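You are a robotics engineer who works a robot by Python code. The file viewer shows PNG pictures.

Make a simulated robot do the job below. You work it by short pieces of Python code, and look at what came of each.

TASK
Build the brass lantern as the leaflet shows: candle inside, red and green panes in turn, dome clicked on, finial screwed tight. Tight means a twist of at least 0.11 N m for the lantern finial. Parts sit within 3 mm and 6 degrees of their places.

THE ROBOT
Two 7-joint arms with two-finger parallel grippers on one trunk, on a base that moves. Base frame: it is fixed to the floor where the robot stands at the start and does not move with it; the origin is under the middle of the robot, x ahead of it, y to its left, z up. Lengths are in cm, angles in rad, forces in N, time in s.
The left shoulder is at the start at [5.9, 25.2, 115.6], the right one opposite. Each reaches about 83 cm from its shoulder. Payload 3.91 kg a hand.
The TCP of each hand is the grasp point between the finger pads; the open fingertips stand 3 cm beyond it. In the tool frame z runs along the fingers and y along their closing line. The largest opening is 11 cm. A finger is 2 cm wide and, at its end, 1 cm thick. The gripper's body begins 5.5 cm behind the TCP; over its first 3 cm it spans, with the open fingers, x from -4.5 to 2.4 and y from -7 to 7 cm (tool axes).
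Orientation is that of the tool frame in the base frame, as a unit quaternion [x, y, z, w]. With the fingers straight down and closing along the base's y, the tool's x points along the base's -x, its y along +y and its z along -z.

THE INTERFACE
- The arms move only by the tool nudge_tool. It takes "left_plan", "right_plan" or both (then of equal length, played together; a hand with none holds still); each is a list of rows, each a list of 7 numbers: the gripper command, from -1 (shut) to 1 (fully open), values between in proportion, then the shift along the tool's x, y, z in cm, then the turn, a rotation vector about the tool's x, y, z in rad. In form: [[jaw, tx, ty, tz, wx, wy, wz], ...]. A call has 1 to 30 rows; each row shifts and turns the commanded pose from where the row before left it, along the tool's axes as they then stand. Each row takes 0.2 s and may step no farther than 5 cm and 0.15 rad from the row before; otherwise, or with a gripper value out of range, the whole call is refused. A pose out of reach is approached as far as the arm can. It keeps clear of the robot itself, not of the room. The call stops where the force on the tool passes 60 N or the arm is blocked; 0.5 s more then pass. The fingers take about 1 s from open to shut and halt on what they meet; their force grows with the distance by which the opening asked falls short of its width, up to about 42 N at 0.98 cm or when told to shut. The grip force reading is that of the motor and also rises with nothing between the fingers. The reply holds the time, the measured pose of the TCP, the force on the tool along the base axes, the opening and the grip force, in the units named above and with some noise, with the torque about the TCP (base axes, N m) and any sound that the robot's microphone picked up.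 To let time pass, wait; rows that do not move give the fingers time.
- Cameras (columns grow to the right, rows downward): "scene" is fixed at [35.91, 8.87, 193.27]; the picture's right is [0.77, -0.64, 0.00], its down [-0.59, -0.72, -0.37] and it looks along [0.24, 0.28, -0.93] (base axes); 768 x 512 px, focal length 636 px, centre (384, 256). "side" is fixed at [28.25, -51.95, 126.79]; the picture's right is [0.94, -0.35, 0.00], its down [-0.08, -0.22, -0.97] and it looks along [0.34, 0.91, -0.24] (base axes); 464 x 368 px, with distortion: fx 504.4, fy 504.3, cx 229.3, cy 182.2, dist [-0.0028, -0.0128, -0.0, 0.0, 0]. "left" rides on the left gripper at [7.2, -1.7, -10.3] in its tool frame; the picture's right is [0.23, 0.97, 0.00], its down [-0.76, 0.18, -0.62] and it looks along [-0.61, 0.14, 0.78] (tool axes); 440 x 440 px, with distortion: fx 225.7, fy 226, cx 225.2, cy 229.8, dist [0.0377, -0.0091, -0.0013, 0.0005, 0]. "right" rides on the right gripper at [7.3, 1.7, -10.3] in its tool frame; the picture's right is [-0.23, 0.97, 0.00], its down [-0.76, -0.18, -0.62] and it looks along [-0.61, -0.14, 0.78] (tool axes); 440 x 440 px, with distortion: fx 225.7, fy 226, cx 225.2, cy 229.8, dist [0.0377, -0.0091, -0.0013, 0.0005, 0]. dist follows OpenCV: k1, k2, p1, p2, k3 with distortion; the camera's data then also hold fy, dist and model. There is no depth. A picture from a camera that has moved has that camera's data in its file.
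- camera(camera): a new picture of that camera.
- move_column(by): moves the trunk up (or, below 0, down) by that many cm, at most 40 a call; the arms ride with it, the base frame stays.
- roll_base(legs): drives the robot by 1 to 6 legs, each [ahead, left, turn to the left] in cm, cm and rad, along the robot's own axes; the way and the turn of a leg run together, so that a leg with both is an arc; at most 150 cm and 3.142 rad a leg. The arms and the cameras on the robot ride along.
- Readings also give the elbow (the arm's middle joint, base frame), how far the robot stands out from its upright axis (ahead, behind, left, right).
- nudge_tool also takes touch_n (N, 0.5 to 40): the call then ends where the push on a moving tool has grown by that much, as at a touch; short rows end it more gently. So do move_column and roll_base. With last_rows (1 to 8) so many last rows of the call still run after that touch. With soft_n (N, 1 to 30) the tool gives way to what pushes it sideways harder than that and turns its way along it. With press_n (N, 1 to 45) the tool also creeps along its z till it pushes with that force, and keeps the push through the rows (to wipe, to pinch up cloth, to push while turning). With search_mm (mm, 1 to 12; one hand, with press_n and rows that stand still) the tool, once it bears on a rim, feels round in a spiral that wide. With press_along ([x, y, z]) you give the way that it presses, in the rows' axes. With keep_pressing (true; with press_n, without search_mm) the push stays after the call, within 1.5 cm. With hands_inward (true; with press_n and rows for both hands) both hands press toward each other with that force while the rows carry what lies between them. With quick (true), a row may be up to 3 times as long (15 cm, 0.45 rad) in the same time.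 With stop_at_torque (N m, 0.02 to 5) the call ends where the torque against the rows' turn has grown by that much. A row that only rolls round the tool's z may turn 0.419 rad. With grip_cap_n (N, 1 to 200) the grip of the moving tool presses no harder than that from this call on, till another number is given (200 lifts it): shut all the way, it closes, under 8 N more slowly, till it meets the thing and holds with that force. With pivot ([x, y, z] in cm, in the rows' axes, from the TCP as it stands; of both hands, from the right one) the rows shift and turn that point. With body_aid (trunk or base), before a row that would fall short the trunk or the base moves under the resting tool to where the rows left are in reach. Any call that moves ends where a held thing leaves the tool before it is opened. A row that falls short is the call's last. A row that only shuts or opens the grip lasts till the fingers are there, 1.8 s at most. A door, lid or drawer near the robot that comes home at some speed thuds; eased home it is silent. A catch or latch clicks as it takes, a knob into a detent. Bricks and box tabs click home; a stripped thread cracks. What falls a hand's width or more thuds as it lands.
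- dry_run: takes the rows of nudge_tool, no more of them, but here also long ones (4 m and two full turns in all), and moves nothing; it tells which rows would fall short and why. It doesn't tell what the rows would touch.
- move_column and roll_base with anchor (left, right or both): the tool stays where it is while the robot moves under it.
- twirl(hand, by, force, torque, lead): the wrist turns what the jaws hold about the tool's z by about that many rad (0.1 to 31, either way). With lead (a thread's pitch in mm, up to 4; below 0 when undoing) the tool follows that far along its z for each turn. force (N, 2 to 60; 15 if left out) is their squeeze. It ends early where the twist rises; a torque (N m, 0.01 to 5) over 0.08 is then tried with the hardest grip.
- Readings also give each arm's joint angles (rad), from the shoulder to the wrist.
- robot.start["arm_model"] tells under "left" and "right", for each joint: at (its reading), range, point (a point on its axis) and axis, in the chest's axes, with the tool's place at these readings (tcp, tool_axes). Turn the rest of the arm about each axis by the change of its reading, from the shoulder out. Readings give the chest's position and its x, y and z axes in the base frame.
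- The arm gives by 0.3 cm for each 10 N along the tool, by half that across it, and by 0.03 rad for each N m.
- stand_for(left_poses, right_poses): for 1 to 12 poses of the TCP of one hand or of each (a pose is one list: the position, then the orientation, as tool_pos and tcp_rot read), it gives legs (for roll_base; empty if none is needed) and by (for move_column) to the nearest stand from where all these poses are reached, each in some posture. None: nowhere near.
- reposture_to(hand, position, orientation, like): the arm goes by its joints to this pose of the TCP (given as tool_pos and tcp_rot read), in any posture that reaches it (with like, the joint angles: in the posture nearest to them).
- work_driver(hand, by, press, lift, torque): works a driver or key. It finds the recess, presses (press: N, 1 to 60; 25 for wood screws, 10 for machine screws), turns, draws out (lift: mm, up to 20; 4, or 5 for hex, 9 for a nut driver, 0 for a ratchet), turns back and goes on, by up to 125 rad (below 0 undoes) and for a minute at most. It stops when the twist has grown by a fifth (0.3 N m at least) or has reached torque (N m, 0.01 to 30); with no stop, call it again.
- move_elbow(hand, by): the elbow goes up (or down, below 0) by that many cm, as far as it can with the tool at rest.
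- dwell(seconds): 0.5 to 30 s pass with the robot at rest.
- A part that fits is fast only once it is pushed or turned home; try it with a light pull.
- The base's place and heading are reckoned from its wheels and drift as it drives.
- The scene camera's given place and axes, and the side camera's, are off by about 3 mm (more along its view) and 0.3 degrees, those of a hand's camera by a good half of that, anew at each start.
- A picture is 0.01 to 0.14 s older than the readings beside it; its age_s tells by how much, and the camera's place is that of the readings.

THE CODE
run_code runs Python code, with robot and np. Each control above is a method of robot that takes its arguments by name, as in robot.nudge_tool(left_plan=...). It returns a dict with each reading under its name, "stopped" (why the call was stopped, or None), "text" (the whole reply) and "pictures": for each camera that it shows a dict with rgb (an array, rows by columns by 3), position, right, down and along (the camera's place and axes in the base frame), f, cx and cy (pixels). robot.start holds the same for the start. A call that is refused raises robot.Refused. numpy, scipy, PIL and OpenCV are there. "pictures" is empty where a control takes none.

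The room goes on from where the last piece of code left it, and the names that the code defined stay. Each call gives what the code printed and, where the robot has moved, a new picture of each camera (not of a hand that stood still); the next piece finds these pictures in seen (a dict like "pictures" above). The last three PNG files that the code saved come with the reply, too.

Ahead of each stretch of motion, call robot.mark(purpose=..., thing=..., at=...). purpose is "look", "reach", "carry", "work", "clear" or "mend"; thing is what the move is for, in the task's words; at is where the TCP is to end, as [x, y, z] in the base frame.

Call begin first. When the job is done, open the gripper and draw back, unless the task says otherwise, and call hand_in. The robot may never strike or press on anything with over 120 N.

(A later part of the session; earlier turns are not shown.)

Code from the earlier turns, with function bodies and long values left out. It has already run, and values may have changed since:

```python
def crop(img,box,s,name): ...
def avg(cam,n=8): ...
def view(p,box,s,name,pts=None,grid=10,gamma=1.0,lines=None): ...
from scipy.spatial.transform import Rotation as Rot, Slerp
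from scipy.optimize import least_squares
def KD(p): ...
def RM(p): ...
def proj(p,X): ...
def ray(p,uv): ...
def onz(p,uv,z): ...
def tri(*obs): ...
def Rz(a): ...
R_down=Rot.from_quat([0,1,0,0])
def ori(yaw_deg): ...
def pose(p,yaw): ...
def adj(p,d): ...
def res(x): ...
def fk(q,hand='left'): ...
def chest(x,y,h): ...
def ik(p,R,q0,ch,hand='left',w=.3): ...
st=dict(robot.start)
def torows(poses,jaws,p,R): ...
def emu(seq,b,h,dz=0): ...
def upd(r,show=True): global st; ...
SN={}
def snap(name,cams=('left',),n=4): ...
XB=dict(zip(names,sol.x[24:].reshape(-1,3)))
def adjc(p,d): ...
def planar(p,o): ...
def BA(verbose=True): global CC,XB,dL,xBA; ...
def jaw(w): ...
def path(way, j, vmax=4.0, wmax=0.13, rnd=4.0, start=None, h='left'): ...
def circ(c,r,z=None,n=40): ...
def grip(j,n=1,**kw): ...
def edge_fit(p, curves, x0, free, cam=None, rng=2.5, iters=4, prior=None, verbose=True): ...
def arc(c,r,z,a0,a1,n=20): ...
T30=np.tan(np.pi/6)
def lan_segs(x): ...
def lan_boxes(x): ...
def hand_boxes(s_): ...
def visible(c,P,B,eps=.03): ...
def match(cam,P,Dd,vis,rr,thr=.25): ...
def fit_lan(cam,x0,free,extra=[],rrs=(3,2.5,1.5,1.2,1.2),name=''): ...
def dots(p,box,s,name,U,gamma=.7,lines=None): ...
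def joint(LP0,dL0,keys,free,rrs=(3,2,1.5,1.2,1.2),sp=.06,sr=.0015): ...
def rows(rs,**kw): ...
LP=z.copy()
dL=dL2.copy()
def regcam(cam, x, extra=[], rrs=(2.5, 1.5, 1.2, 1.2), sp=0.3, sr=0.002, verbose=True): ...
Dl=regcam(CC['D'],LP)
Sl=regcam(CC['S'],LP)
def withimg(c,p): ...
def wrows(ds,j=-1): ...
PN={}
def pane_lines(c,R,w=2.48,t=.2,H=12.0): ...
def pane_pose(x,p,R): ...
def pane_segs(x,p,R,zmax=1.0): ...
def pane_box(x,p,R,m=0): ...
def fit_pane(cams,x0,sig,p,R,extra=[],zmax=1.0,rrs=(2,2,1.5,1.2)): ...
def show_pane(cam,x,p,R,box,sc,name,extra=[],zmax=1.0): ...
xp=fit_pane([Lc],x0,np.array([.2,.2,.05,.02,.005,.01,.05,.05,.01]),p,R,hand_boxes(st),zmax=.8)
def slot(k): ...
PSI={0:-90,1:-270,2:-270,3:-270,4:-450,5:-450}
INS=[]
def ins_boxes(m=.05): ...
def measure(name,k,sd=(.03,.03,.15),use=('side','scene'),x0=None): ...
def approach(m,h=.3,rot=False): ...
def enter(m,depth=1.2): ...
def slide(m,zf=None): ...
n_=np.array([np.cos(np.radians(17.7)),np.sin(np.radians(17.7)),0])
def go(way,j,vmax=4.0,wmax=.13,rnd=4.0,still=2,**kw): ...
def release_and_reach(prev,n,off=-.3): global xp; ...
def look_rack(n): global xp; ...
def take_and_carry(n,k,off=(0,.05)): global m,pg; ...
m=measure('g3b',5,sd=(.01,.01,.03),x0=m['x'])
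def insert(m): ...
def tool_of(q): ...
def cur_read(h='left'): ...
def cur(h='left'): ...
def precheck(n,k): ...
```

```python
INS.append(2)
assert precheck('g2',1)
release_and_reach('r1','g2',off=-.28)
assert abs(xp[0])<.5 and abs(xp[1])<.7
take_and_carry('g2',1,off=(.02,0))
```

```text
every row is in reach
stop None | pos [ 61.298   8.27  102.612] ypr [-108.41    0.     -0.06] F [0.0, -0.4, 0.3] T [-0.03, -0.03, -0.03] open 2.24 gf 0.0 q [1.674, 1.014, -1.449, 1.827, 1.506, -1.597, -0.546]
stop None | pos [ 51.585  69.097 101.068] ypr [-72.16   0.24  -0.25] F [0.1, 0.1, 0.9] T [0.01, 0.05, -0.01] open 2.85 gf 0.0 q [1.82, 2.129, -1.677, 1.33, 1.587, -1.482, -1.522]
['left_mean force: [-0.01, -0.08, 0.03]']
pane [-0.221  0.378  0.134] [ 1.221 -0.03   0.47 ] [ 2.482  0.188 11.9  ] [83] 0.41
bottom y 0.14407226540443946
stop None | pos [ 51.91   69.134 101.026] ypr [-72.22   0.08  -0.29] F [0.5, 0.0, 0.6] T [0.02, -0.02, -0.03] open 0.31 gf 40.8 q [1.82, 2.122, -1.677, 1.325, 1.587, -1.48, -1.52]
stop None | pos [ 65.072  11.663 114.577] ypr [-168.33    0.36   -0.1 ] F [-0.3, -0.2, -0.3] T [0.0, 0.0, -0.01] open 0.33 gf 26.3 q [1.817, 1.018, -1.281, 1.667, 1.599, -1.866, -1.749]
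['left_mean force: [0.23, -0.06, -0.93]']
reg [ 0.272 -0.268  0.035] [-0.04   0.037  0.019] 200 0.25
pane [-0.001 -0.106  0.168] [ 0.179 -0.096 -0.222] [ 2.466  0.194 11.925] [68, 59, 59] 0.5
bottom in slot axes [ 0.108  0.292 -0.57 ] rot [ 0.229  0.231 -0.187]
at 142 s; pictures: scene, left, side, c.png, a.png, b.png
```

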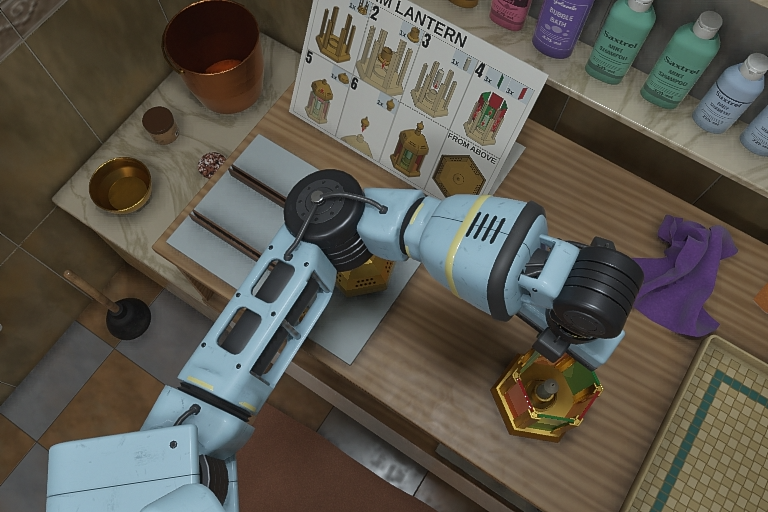

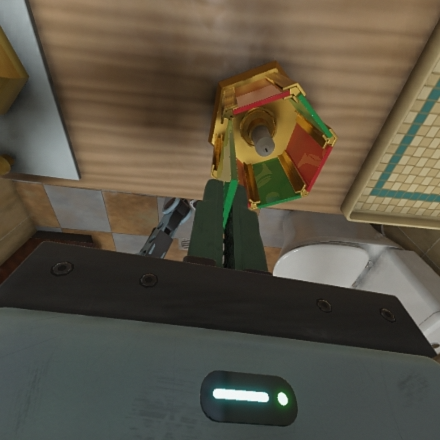

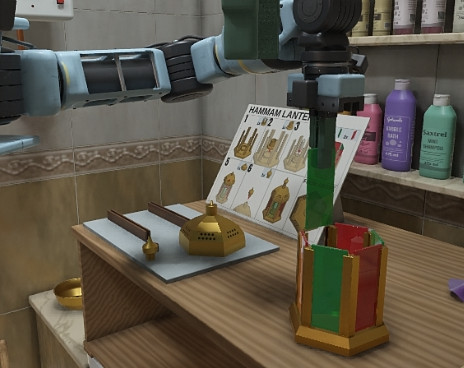

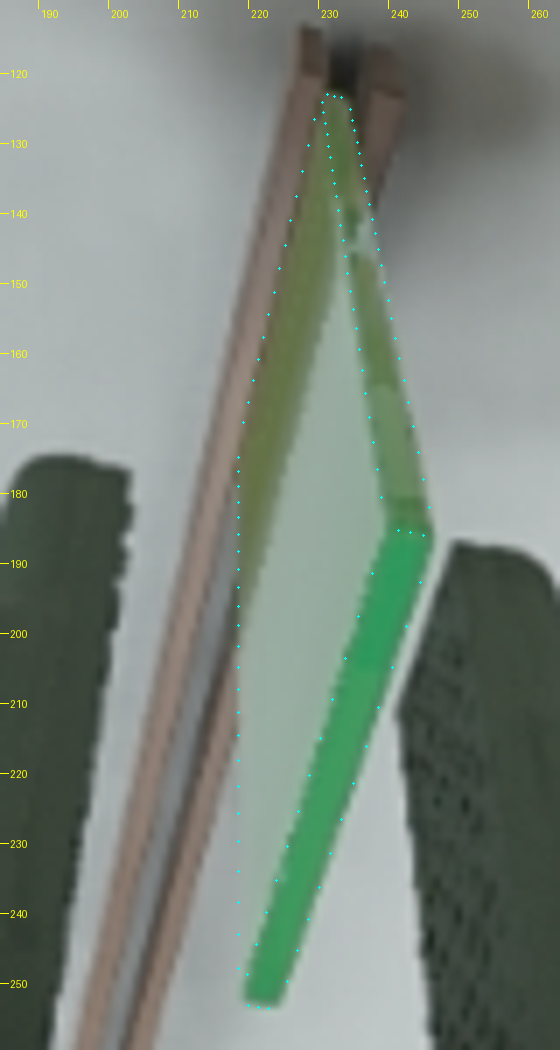

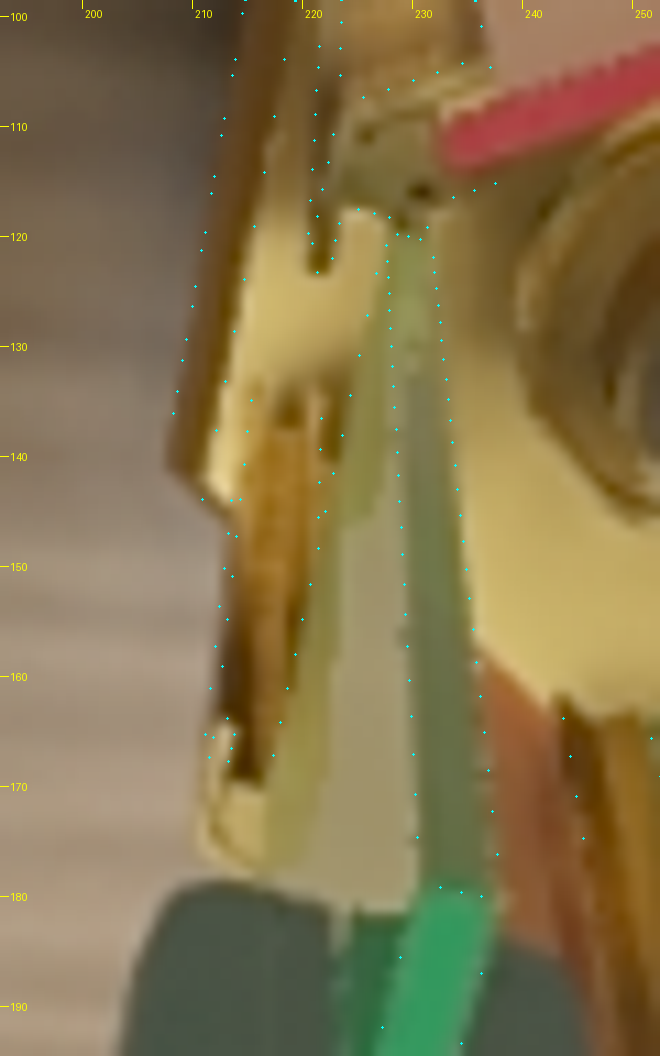

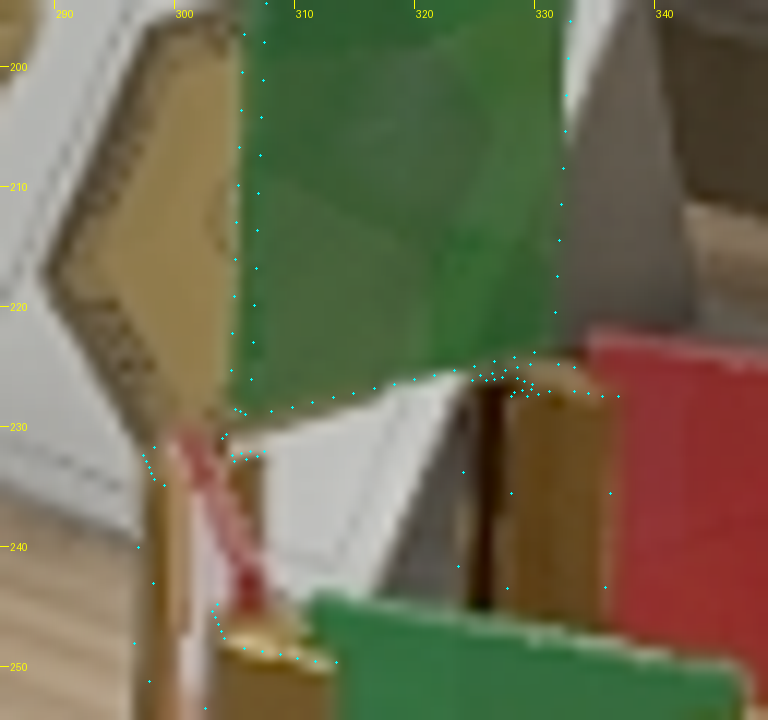

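```python
r=approach(m,h=.3)
m=measure('g2b',1,sd=(.01,.01,.03),x0=m['x'])
if np.abs(m['e'][:2]).max()<.15: ok=insert(m)
```

```text
stop None | pos [ 65.072  12.001 114.281] ypr [-168.42    0.33   -0.09] F [-0.3, -0.4, -0.7] T [0.01, -0.03, 0.01] open 0.33 gf 25.8 q [1.81, 1.028, -1.279, 1.679, 1.599, -1.862, -1.747]
['left_mean force: [-0.54, -0.27, -0.35]']
reg [ 0.119 -0.265  0.119] [-0.034  0.058 -0.007] 205 0.2
pane [-0.018 -0.108  0.215] [ 0.099 -0.009 -0.072] [ 2.457  0.193 11.941] [63, 64, 53] 0.51
bottom in slot axes [ 0.025 -0.052 -0.295] rot [0.138 0.293 0.025]
stop None | pos [ 65.08   11.962 112.696] ypr [-168.37    0.43   -0.17] F [0.4, 0.2, -0.8] T [-0.02, 0.01, 0.01] open 0.33 gf 26.0 q [1.78, 1.035, -1.285, 1.693, 1.583, -1.834, -1.745]
depth 1.290267769268695
stop stopped in row 26 (left hand): the force on the tool changed by as much as was asked; the commanded pose now lies on the row's line, as far along as the tool got | pos [ 65.136  11.99  102.628] ypr [-168.44    0.28   -0.02] F [1.6, 0.1, -0.2] T [-0.02, 0.03, 0.02] open 0.33 gf 25.9 q [1.587, 1.061, -1.33, 1.726, 1.466, -1.634, -1.754]
["stopped in row 26 (left hand): the force on the tool changed by as much as was asked; the commanded pose now lies on the row's line, as far along as the tool got"]
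over floor -0.22736674201932772
at 151 s; pictures: scene, left, side, a.png, b.png
```

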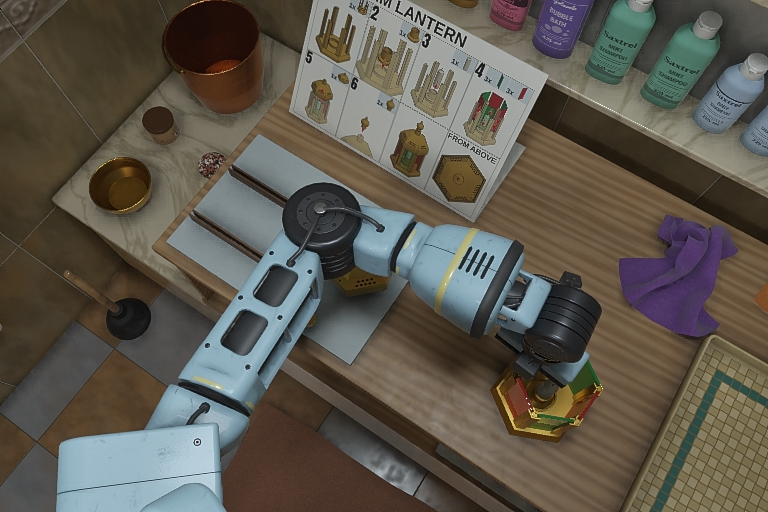

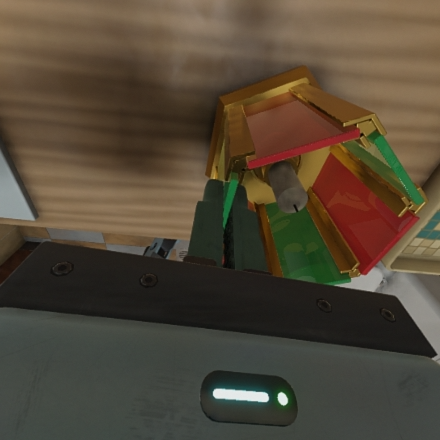

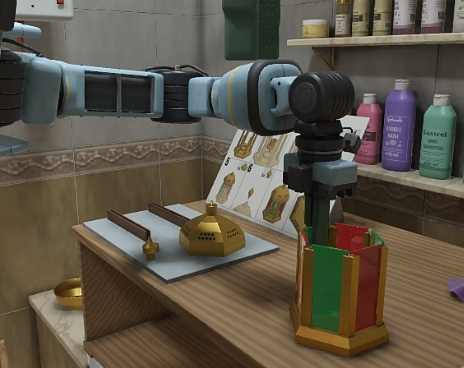

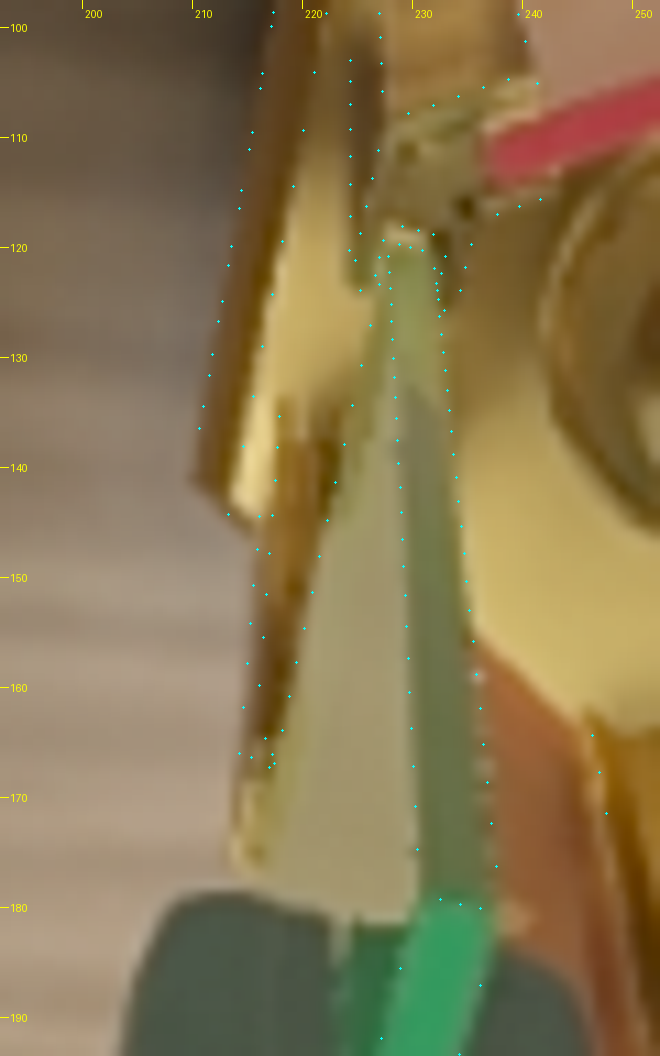

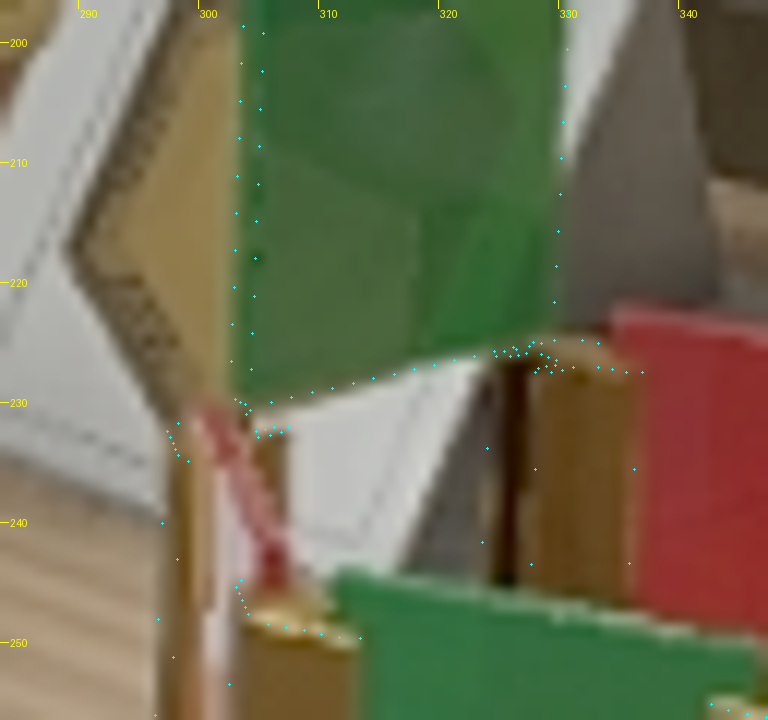

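```python
INS.append(1)
DC=XB['stud']
for a,b in [((346.5,296.5),(188.3,254.5)),((386,289),(223.7,256)),((346,290),(189.5,240.5)),((385,282.5),(223,241.7)),((347.5,279.3),(193,230.7)),((380.3,274),(220.5,232)),((351.7,266.3),(200,221.7)),((371.5,262),(217.3,222))]:
    X,e=tri((CC['S'],a),(CC['D'],b));print(X,np.linalg.norm((X-DC)[:2])*.866,np.degrees(np.arctan2(*(X-DC)[1::-1])))
DN='x y z rx ry th A h1 A2 h2 A3 h3 A4 h4 rk hk'.split()
def dome_frame(x): return np.array(x[:3]),Rot.from_rotvec([x[3],x[4],0])*Rz(x[5])
def dome_segs(x):
    A,h1,A2,h2,A3,h3,A4,h4,rk,hk=x[6:];o,Rd=dome_frame(x);pr=[(A,0),(A,h1),(A2,h2),(A3,h3),(A4,h4)];E=[]
    for (a,h),n in zip(pr[:4],(14,12,10,6)):E.append(((a,-a*T30,h),(a,a*T30,h),n))
    for (a,h),(b,g) in zip(pr[:-1],pr[1:]):E.append(((a,a*T30,h),(b,b*T30,g),5))
    P=[];Dd=[]
    for p0,p1,n in E:
        p0=np.array(p0);p1=np.array(p1);f=(np.arange(n)+1)/(n+1);P.append(p0+f[:,None]*(p1-p0));Dd.append(np.tile((p1-p0)/np.linalg.norm(p1-p0),(n,1)))
    an=np.radians([-24,-12,0,12,24]);P.append(np.c_[rk*np.cos(an),rk*np.sin(an),np.full(5,hk)]);Dd.append(np.c_[-np.sin(an),np.cos(an),0*an])
    P=np.vstack(P);Dd=np.vstack(Dd);Rs=[Rd*Rz(np.pi/6+k*np.pi/3) for k in range(6)]
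    return np.vstack([o+R.apply(P) for R in Rs]),np.vstack([R.apply(Dd) for R in Rs])
def dome_vis(x,c,P,eps=.03):
    A,h1,A2,h2,A3,h3,A4,h4,rk,hk=x[6:];o,Rd=dome_frame(x);pr=[(A,0),(A,h1),(A2,h2),(A3,h3),(A4,h4)];Ns=[[0,0,-1],[0,0,1]];ds=[0,h4]
    for (a,h),(b,g) in zip(pr[:-1],pr[1:]):
        n=np.array([g-h,0,a-b]);n/=np.linalg.norm(n)
        for k in range(6):Ns.append(Rz(np.pi/6+k*np.pi/3).apply(n));ds.append(n@[a,0,h])
    Ns=np.array(Ns,float);ds=np.array(ds)-eps;a=Rd.inv().apply(P-o);d=Rd.inv().apply(c-o)-a
    den=d@Ns.T;t=(ds-a@Ns.T)/den;tn=np.where(den<0,t,-9).max(1);tf=np.where(den>0,t,9).min(1)
    return ~((tn<tf)&(tf>0)&(tn<1))&visible(c,P,[(o,Rd*Rz(q),[-.72*rk,-.72*rk,h4],[.72*rk,.72*rk,hk]) for q in (0,.5,1)])
def fit_dome(cams,x0,sig,extras=None,rrs=(3,2.5,1.5,1.2),shift=0):
    x0=np.array(x0,float);nc=len(cams);y=np.r_[x0,np.zeros(3*nc)];extras=extras or [[]]*nc;sg=np.r_[sig,np.full(3*nc,shift+1e-4)];y0=y.copy()
    cs=lambda y:[adjc(c,np.r_[y[16+3*i:19+3*i],0,0,0]) for i,c in enumerate(cams)]
    for rr in rrs:
        P,Dd=dome_segs(y[:16]);M=[match(c,P,Dd,dome_vis(y[:16],c['position'],P)&visible(c['position'],P,ex),rr,thr=.2) for c,ex in zip(cs(y),extras)]
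        def res(y):
            P=dome_segs(y[:16])[0];r=np.concatenate([((proj(c,P[ii])-T)*N).sum(1)/.4 for c,(ii,T,N) in zip(cs(y),M) if len(ii)])
            return np.r_[np.sign(r)*np.sqrt(np.log1p(r*r)),(y-y0)/sg]
        so=least_squares(res,y,x_scale=sg,max_nfev=20);y=so.x
    x=y[:16];print('dome',x[:3],np.degrees(x[3:6]),x[6:],[len(m[0]) for m in M],np.median(np.abs(so.fun)).round(2),y[16:] if shift else '');return x,cs(y)
def show_dome(cam,x,box,sc,name,extra=[],more=None):
    P,_=dome_segs(x)
    if more is not None:P=np.r_[P,more]
    dots(cam,box,sc,name,proj(cam,P[dome_vis(x,cam['position'],P)&visible(cam['position'],P,extra)]))
x0=[DC[0],DC[1],88.8,0,0,np.radians(-151),6.0,2.9,5.0,4.6,3.0,6.2,1.0,7.0,1.1,9.0]
cams=[CC['S'],CC['D'],CC['s1'],adjc(SN['s7']['left'],dL)]
```

```text
[52.557 39.625 88.965] 5.990924803904927 -147.34357079211654
[58.784 36.395 89.051] 6.03993277618216 -86.68628326015276
[52.807 39.736 91.836] 5.756974795148884 -146.98367136463463
[58.736 36.644 91.956] 5.822227883603875 -86.97645850823608
[53.825 40.577 93.49 ] 4.622730095569495 -148.60177250603672
[58.67  37.876 93.561] 4.75433019143283 -86.98874858053048
[55.529 41.503 94.894] 2.9463984857165575 -146.95411682660392
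[58.62  40.02  94.951] 2.898447518209892 -85.90340754394984
at 151 s; pictures: none, as the robot has not moved
```

```python
x0=[DC[0],DC[1],88.85,0,0,np.radians(33.2),5.95,3.0,4.75,4.65,2.9,6.1,1.0,7.0,1.1,9.0]
xd,cs_=fit_dome(cams,x0,[.2,.2,.1,1e-4,1e-4,.02]+[.15]*10,[[],[],[],hand_boxes(SN['s7']['st'])],shift=.1)
show_dome(cs_[3],xd,(255,140,395,275),7,'a.png');show_dome(cs_[1],xd,(170,190,255,265),11,'b.png')
```

```text
dome [58.394 43.378 88.85 ] [-0.001  0.001 32.568] [5.908 3.21  4.792 4.915 2.985 6.213 1.037 7.08  1.16  8.933] [301, 228, 288, 145] 0.49 [-0.029 -0.025  0.08  -0.03  -0.129 -0.083 -0.072 -0.055  0.041  0.079 -0.006  0.014]
at 151 s; pictures: a.png, b.png
```

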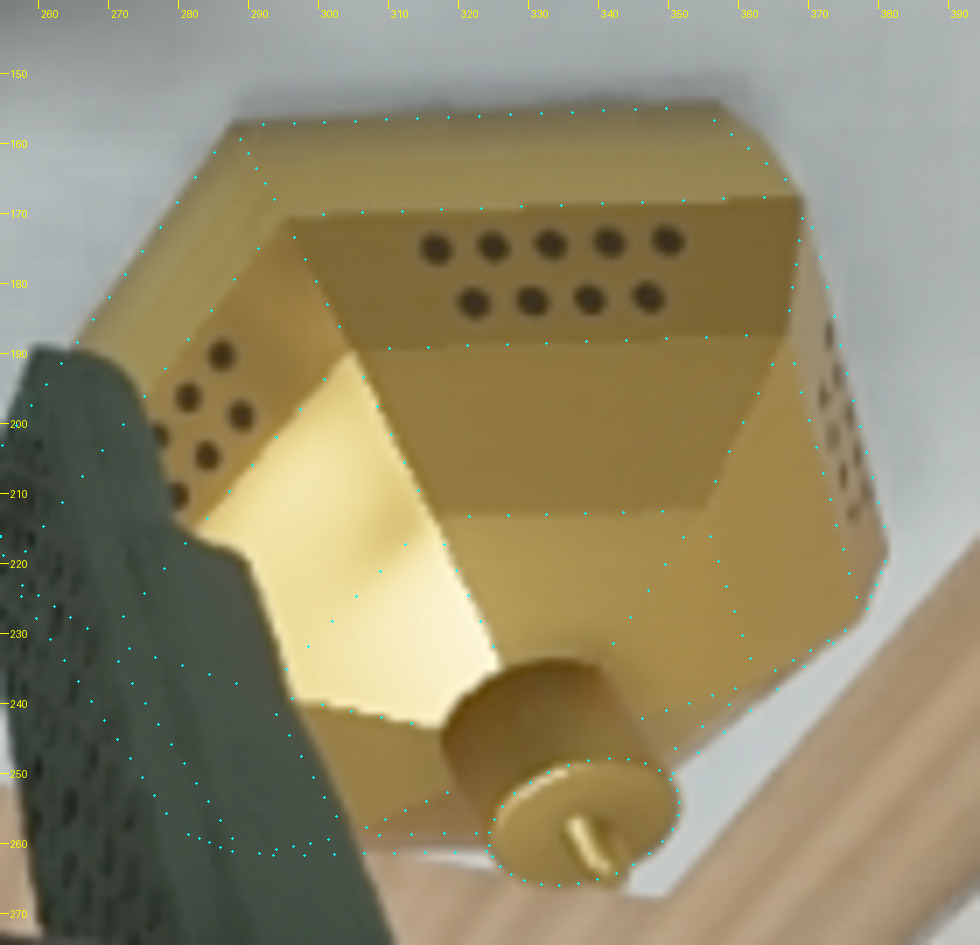

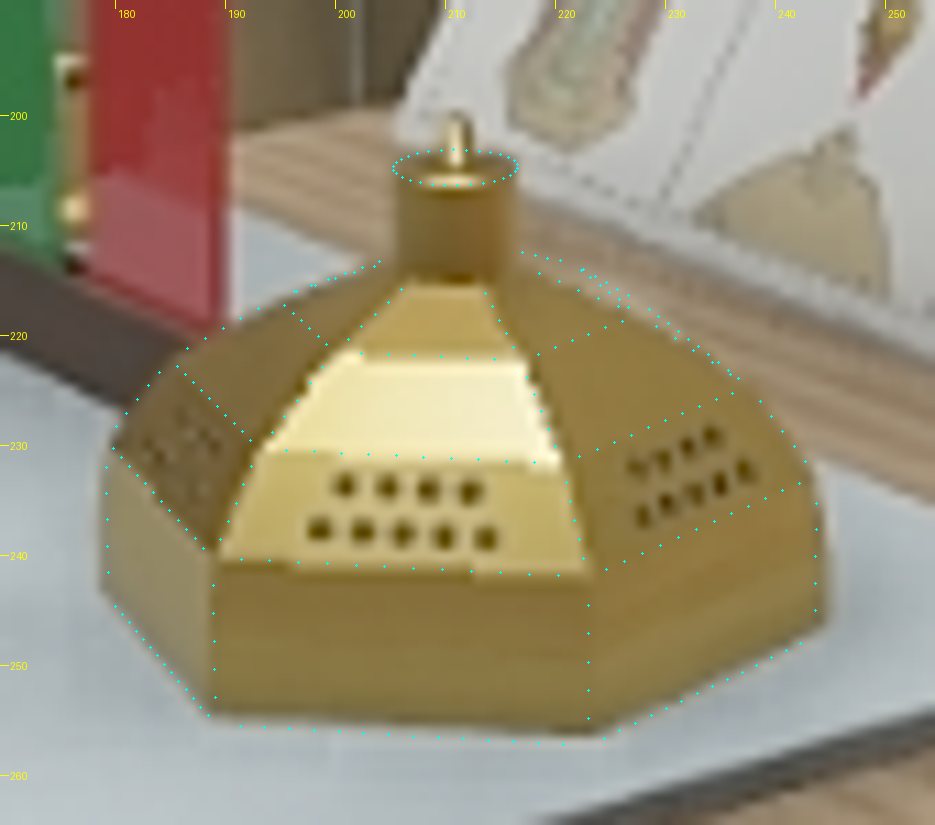

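```python
import inspect
def _pr(x):
    A,h1,A2,h2,A3,h3,A4,h4,rk,hk=x[6:];return [(A,0),(A,1.5),(A-.24,h1),(A2,h2),(A3,h3),(A4,h4)]
def dome_segs(x):
    rk,hk=x[14:16];o,Rd=dome_frame(x);pr=_pr(x);E=[]
    for (a,h),n in zip(pr[:5],(14,0,12,10,6)):
        if n:E.append(((a,-a*T30,h),(a,a*T30,h),n))
    for (a,h),(b,g) in zip(pr[:-1],pr[1:]):E.append(((a,a*T30,h),(b,b*T30,g),4))
    P=[];Dd=[]
    for p0,p1,n in E:
        p0=np.array(p0);p1=np.array(p1);f=(np.arange(n)+1)/(n+1);P.append(p0+f[:,None]*(p1-p0));Dd.append(np.tile((p1-p0)/np.linalg.norm(p1-p0),(n,1)))
    an=np.radians([-24,-12,0,12,24]);P.append(np.c_[rk*np.cos(an),rk*np.sin(an),np.full(5,hk)]);Dd.append(np.c_[-np.sin(an),np.cos(an),0*an])
    P=np.vstack(P);Dd=np.vstack(Dd);Rs=[Rd*Rz(np.pi/6+k*np.pi/3) for k in range(6)]
    return np.vstack([o+R.apply(P) for R in Rs]),np.vstack([R.apply(Dd) for R in Rs])
def dome_vis(x,c,P,eps=.03):
    h4,rk,hk=x[13:16];o,Rd=dome_frame(x);pr=_pr(x);Ns=[[0,0,-1],[0,0,1]];ds=[0,h4]
    for (a,h),(b,g) in zip(pr[:-1],pr[1:]):
        n=np.array([g-h,0,a-b]);n/=np.linalg.norm(n)
        for k in range(6):Ns.append(Rz(np.pi/6+k*np.pi/3).apply(n));ds.append(n@[a,0,h])
    Ns=np.array(Ns,float);ds=np.array(ds)-eps;a=Rd.inv().apply(P-o);d=Rd.inv().apply(c-o)-a
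    den=d@Ns.T;t=(ds-a@Ns.T)/den;tn=np.where(den<0,t,-9).max(1);tf=np.where(den>0,t,9).min(1)
    return ~((tn<tf)&(tf>0)&(tn<1))&visible(c,P,[(o,Rd*Rz(q),[-.72*rk,-.72*rk,h4],[.72*rk,.72*rk,hk]) for q in (0,.5,1)])
x0=xd.copy();x0[6]=6.03
xd,cs_=fit_dome(cams,x0,[.2,.2,.1,1e-4,1e-4,.02]+[.15]*10,[[],[],[],hand_boxes(SN['s7']['st'])],shift=.1)
p,R=cur();robot.mark(purpose='clear',thing='green pane',at=[p[0],p[1],109])
grip(jaw(2.2))
psd=-78.3+np.degrees(xd[5]-LP[2])
robot.mark(purpose='reach',thing='dome',at=[xd[0],xd[1],99.2])
go([([p[0],p[1],109.5],R),([xd[0],xd[1],106],ori(psd)),([xd[0],xd[1],99.7],ori(psd))],jaw(4.2),rnd=3)
s=snap('d1',('left','side','scene'));Lc=adjc(s['left'],dL);p,R=cur()
x1,_=fit_dome([Lc],xd,[.3,.3,.2,1e-4,1e-4,.02]+[.001]*10,[hand_boxes(st)],rrs=(4,3,2,1.5,1.2));print(R.inv().apply(x1[:3]+[0,0,7.1]-p))
show_dome(Lc,x1,(130,70,320,270),5,'a.png',hand_boxes(st));view(s['scene'],(480,330,620,450),6,'b.png',gamma=.8);view(s['side'],(275,205,405,365),6,'c.png',gamma=.7)
```

```text
dome [58.436 43.427 88.964] [-0.     0.001 32.601] [6.119 2.968 4.804 4.658 2.997 5.966 0.944 6.87  1.166 8.681] [310, 226, 296, 153] 0.44 [-0.012 -0.011 -0.031 -0.022 -0.04  -0.05  -0.092 -0.06   0.057  0.111 -0.107  0.062]
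stop None | pos [ 65.123  11.997 102.624] ypr [-168.43    0.32   -0.01] F [0.3, 0.2, 0.1] T [0.02, -0.01, 0.0] open 2.25 gf 0.2 q [1.587, 1.061, -1.33, 1.726, 1.466, -1.634, -1.752]
stop None | pos [58.33  43.326 99.753] ypr [-57.25   0.05  -0.18] F [-0.2, -0.6, 0.9] T [0.01, -0.01, -0.02] open 4.25 gf 0.1 q [1.525, 1.887, -1.513, 1.902, 1.587, -1.342, -0.447]
['left_mean force: [0.66, -0.45, -0.51]']
dome [58.43  43.247 89.043] [-0.     0.001 32.44 ] [6.119 2.968 4.804 4.658 2.997 5.966 0.944 6.87  1.166 8.681] [196] 0.47 
[-0.124  0.053  3.609]
at 156 s; pictures: scene, left, side, a.png, b.png, c.png
```

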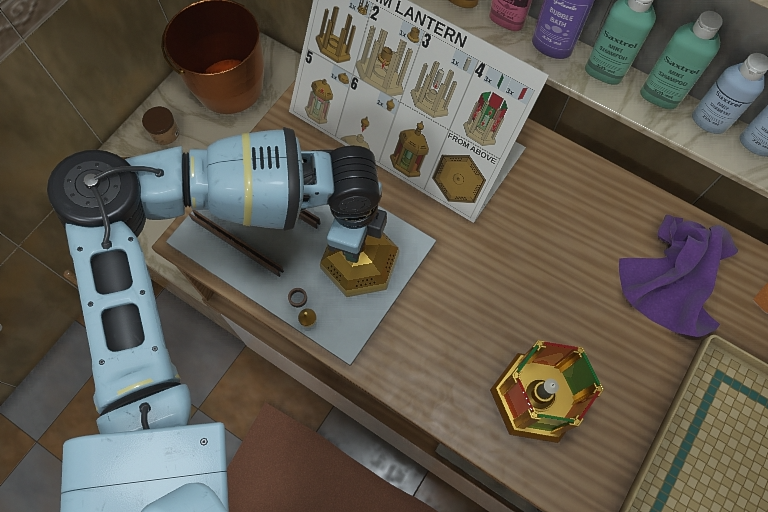

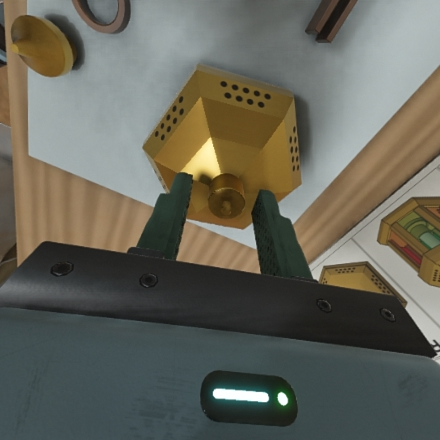

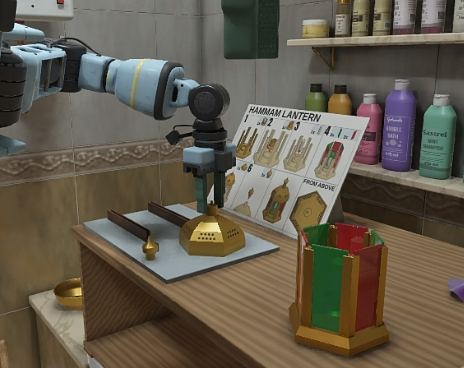

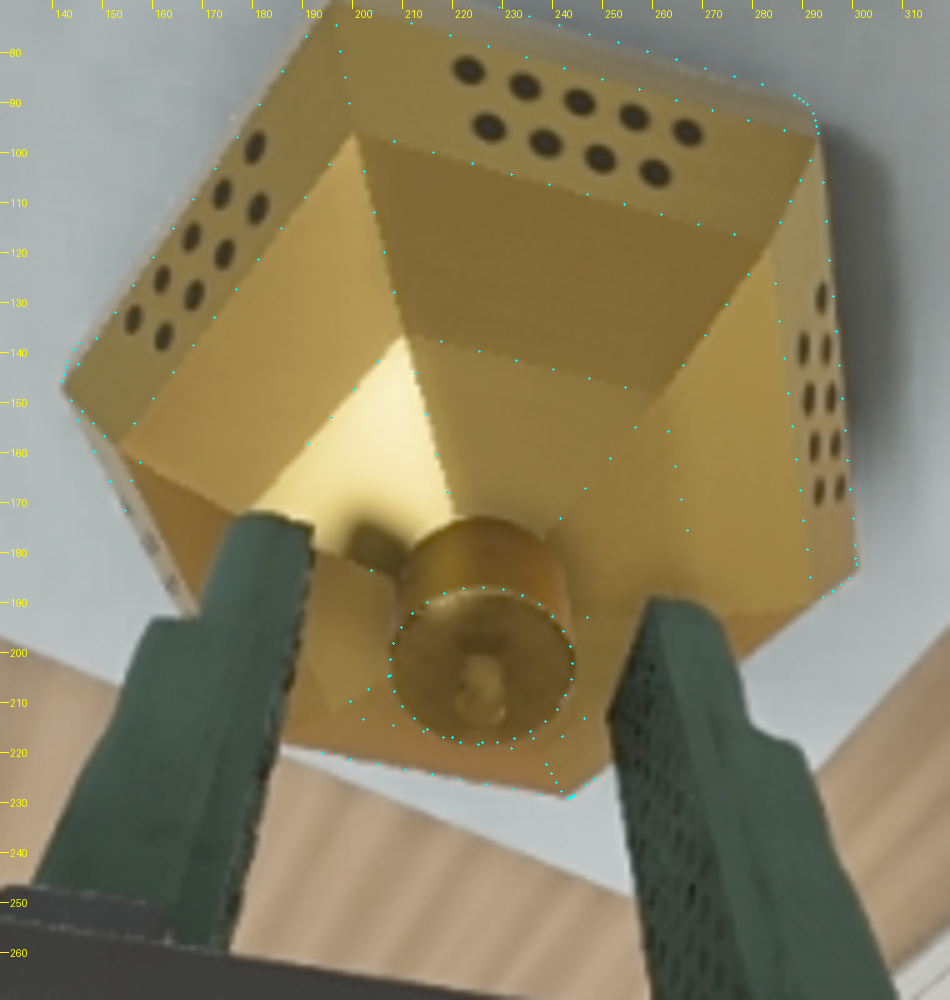

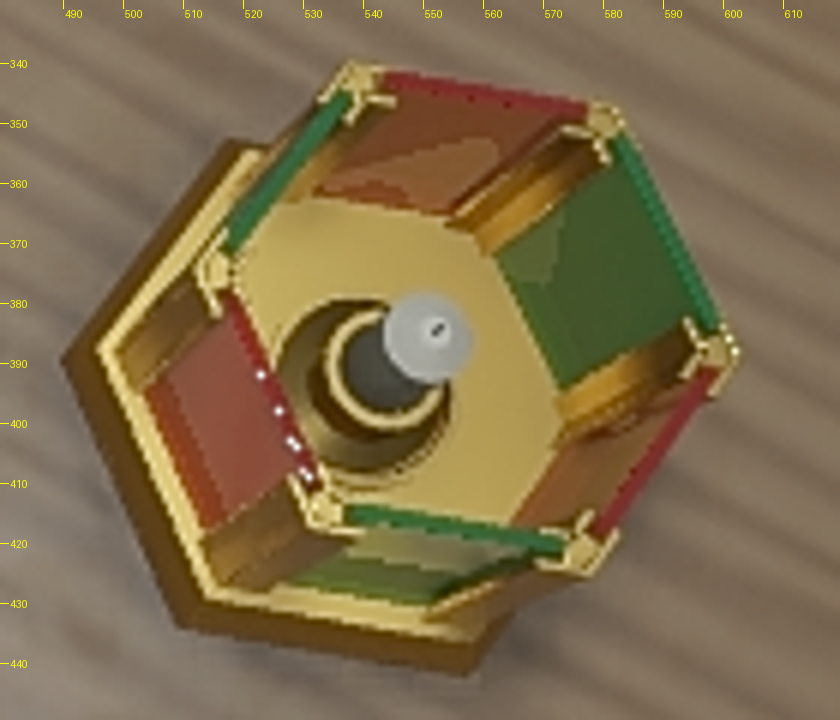

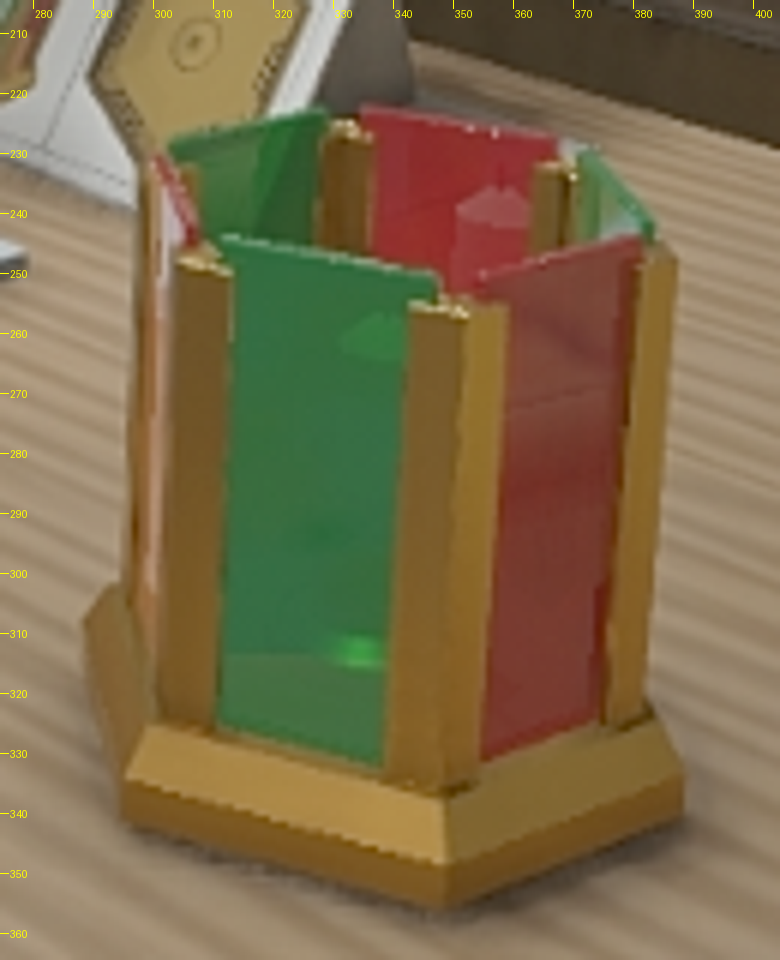

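```python
rows([[jaw(3.4),-.12,.15,.55,0,0,0],[-1,0,0,0,0,0,0]],grip_cap_n=200)
assert 1.8<st['left_opening']<2.5
pg,Rg=cur();psl=(Rg*R_down.inv()).as_euler('ZYX',degrees=True)[0]-(32.5-np.degrees(LP[2]))
zt=pg[2]+103.3-88.9
robot.mark(purpose='carry',thing='dome',at=[LP[0],LP[1],111])
go([([pg[0],pg[1],pg[2]+6],Rg),([61.5,27,zt+1.8],ori(psl+10)),([LP[0],LP[1]+.1,zt+1.8],ori(psl)),([LP[0],LP[1]+.1,zt],ori(psl))],-1,vmax=3.2,rnd=4,still=3)
def dome_measure(name,xprev=None):
    s=snap(name,('left','side','scene'));Lc=adjc(s['left'],dL);p,R=cur()
    x0=xd.copy();x0[:3]=p+R.apply([0,-.1,pg[2]-89.0]);x0[5]=LP[2]
    if xprev is not None:x0=xprev
    db=[(x0[:3],Rz(LP[2]+np.pi/6+k*np.pi/3),[-6.25,-3.65,-.2],[6.25,3.65,3]) for k in range(3)]
    c=regcam(Lc,LP,hand_boxes(st)+ins_boxes()+db,sp=.12,sr=.001)
    d=regcam(withimg(Dl,s['side']),LP,ins_boxes()+db,sp=.05,sr=.0003)
    sg=[.3,.3,.3,.01,.01,.02]+[.001]*10
    x,cs_=fit_dome([c,withimg(Dl,s['side']),withimg(Sl,s['scene'])],x0,sg,[hand_boxes(st)]*3,rrs=(4,3,2,1.5,1.2),shift=.02)
    print('offset',x[:2]-LP[:2],'bottom z',x[2],'yaw',np.degrees(x[5]-LP[2]))
    PL,_=lan_segs(LP);ex=hand_boxes(st)+lan_boxes(LP)+ins_boxes()
    show_dome(cs_[0],x,(130,40,320,250),5,'a.png',ex,PL);show_dome(cs_[1],x,(280,160,400,290),8,'b.png',ex,PL)
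    return x
xD=dome_measure('d2')
```

```text
stop None | pos [58.413 43.348 99.314] ypr [-57.3    0.08  -0.05] F [-0.3, 1.7, 3.2] T [-0.08, -0.08, -0.05] open 2.29 gf 41.8 q [1.52, 1.876, -1.522, 1.892, 1.583, -1.33, -0.447]
stop None | pos [ 66.39    6.737 113.598] ypr [-77.98  -0.07   0.16] F [0.3, -0.4, -2.1] T [0.0, -0.01, 0.0] open 2.28 gf 41.7 q [1.831, 0.881, -1.333, 1.55, 1.578, -1.826, -0.155]
['left_mean force: [0.17, 0.14, -2.0]']
reg [ 0.051 -0.069 -0.003] [-0.013  0.002  0.   ] 38 0.2
reg [-0.013  0.002 -0.012] [-0.001 -0.002  0.002] 187 0.22
dome [ 66.375   6.661 103.42 ] [-0.186 -0.419 11.746] [6.119 2.967 4.804 4.658 2.997 5.966 0.944 6.87  1.166 8.681] [162, 204, 132] 0.51 [ 0.01   0.018 -0.008  0.013  0.006  0.015 -0.021  0.024 -0.   ]
offset [ 0.128 -0.059] bottom z 103.41997415354994 yaw 0.031423161339893826
at 161 s; pictures: scene, left, side, a.png, b.png
```

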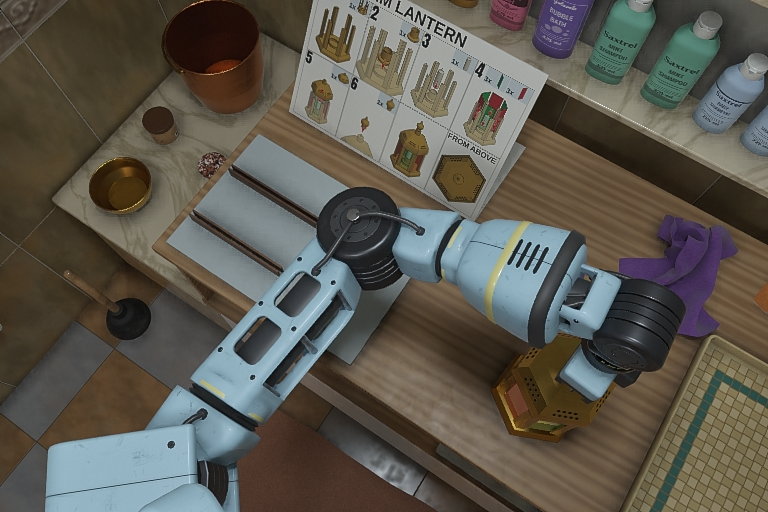

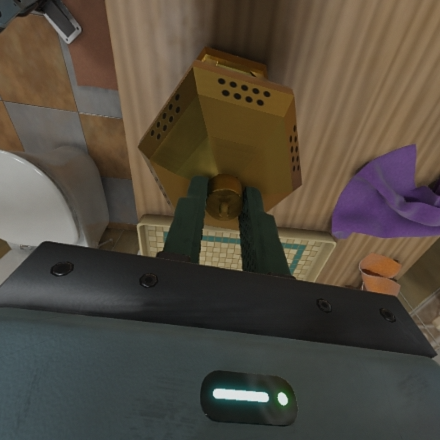

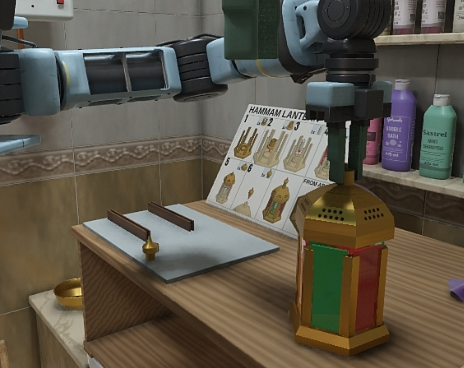

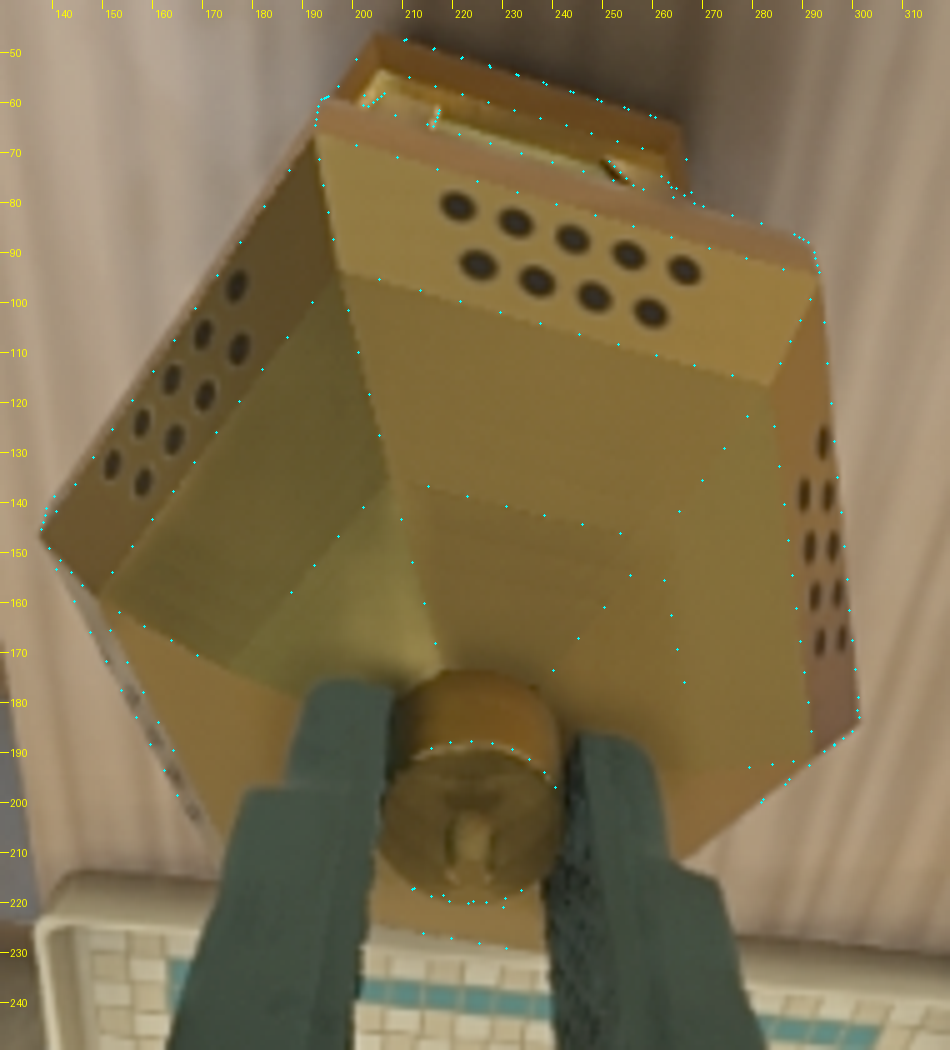

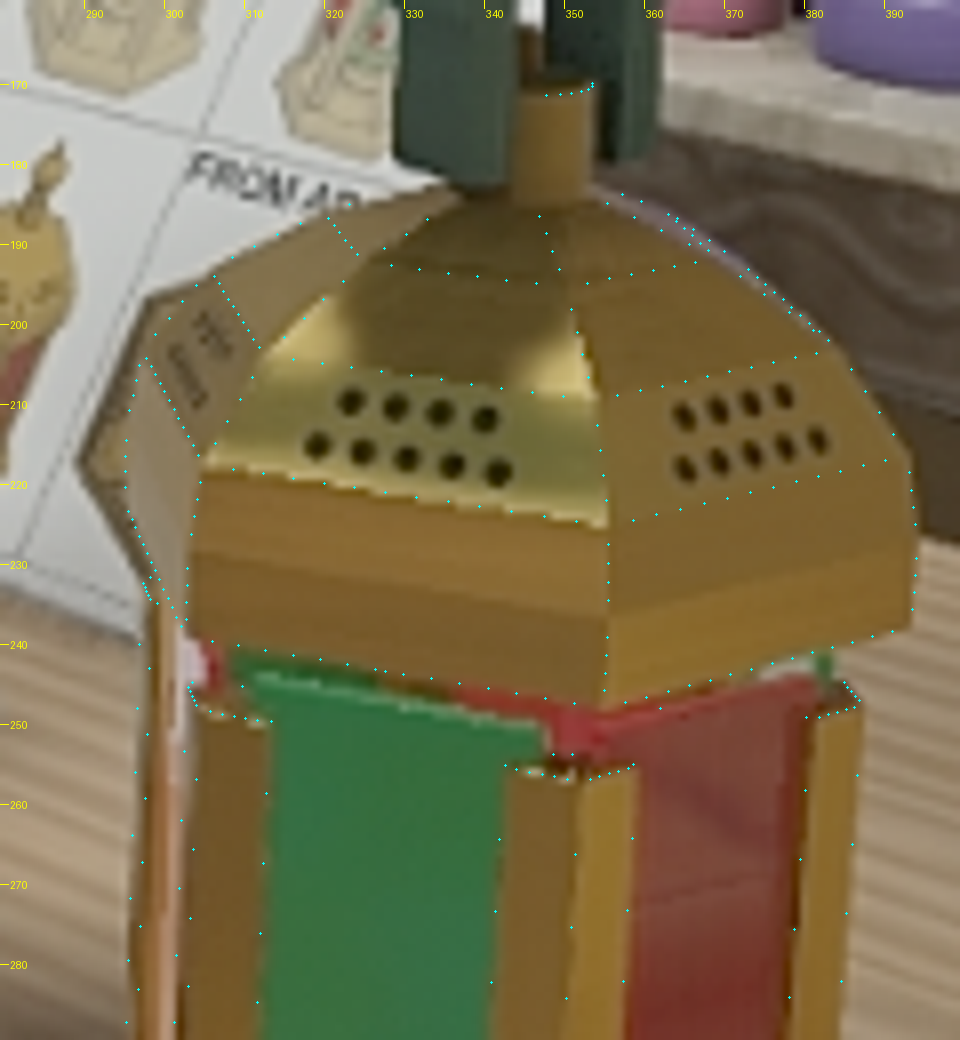

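```python
p0,_=cur();d=LP[:2]-xD[:2]
r=rows(wrows([[d[0],d[1],-.45],[0,0,-.45],[0,0,-.3]]+[[0,0,-.15]]*13),touch_n=4)
p,_=cur();print('dome bottom',xD[2]-(p0[2]-p[2]))
xD2=dome_measure('d3')
```

```text
stop stopped in row 12 (left hand): the force on the tool changed by as much as was asked; the commanded pose now lies on the row's line, as far along as the tool got | pos [ 66.401   6.759 111.315] ypr [-78.12   0.05  -0.11] F [0.8, -1.1, -4.1] T [-0.02, 0.14, 0.01] open 2.28 gf 42.3 q [1.787, 0.894, -1.339, 1.569, 1.559, -1.787, -0.152]
['heard: snap', "stopped in row 12 (left hand): the force on the tool changed by as much as was asked; the commanded pose now lies on the row's line, as far along as the tool got"]
dome bottom 101.13730257191298
reg [ 0.025 -0.089  0.003] [-0.013 -0.002 -0.001] 29 0.11
reg [-0.018  0.006 -0.018] [-0.002 -0.003  0.001] 143 0.2
dome [ 66.275   6.703 101.13 ] [ 0.147 -0.108 11.682] [6.119 2.967 4.804 4.658 2.997 5.966 0.944 6.87  1.166 8.681] [164, 195, 133] 0.47 [-0.01  -0.005 -0.012  0.022  0.002  0.01  -0.003  0.012 -0.002]
offset [ 0.028 -0.017] bottom z 101.13041442699551 yaw -0.032620724685906384
at 164 s; pictures: scene, left, side, a.png, b.png
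```

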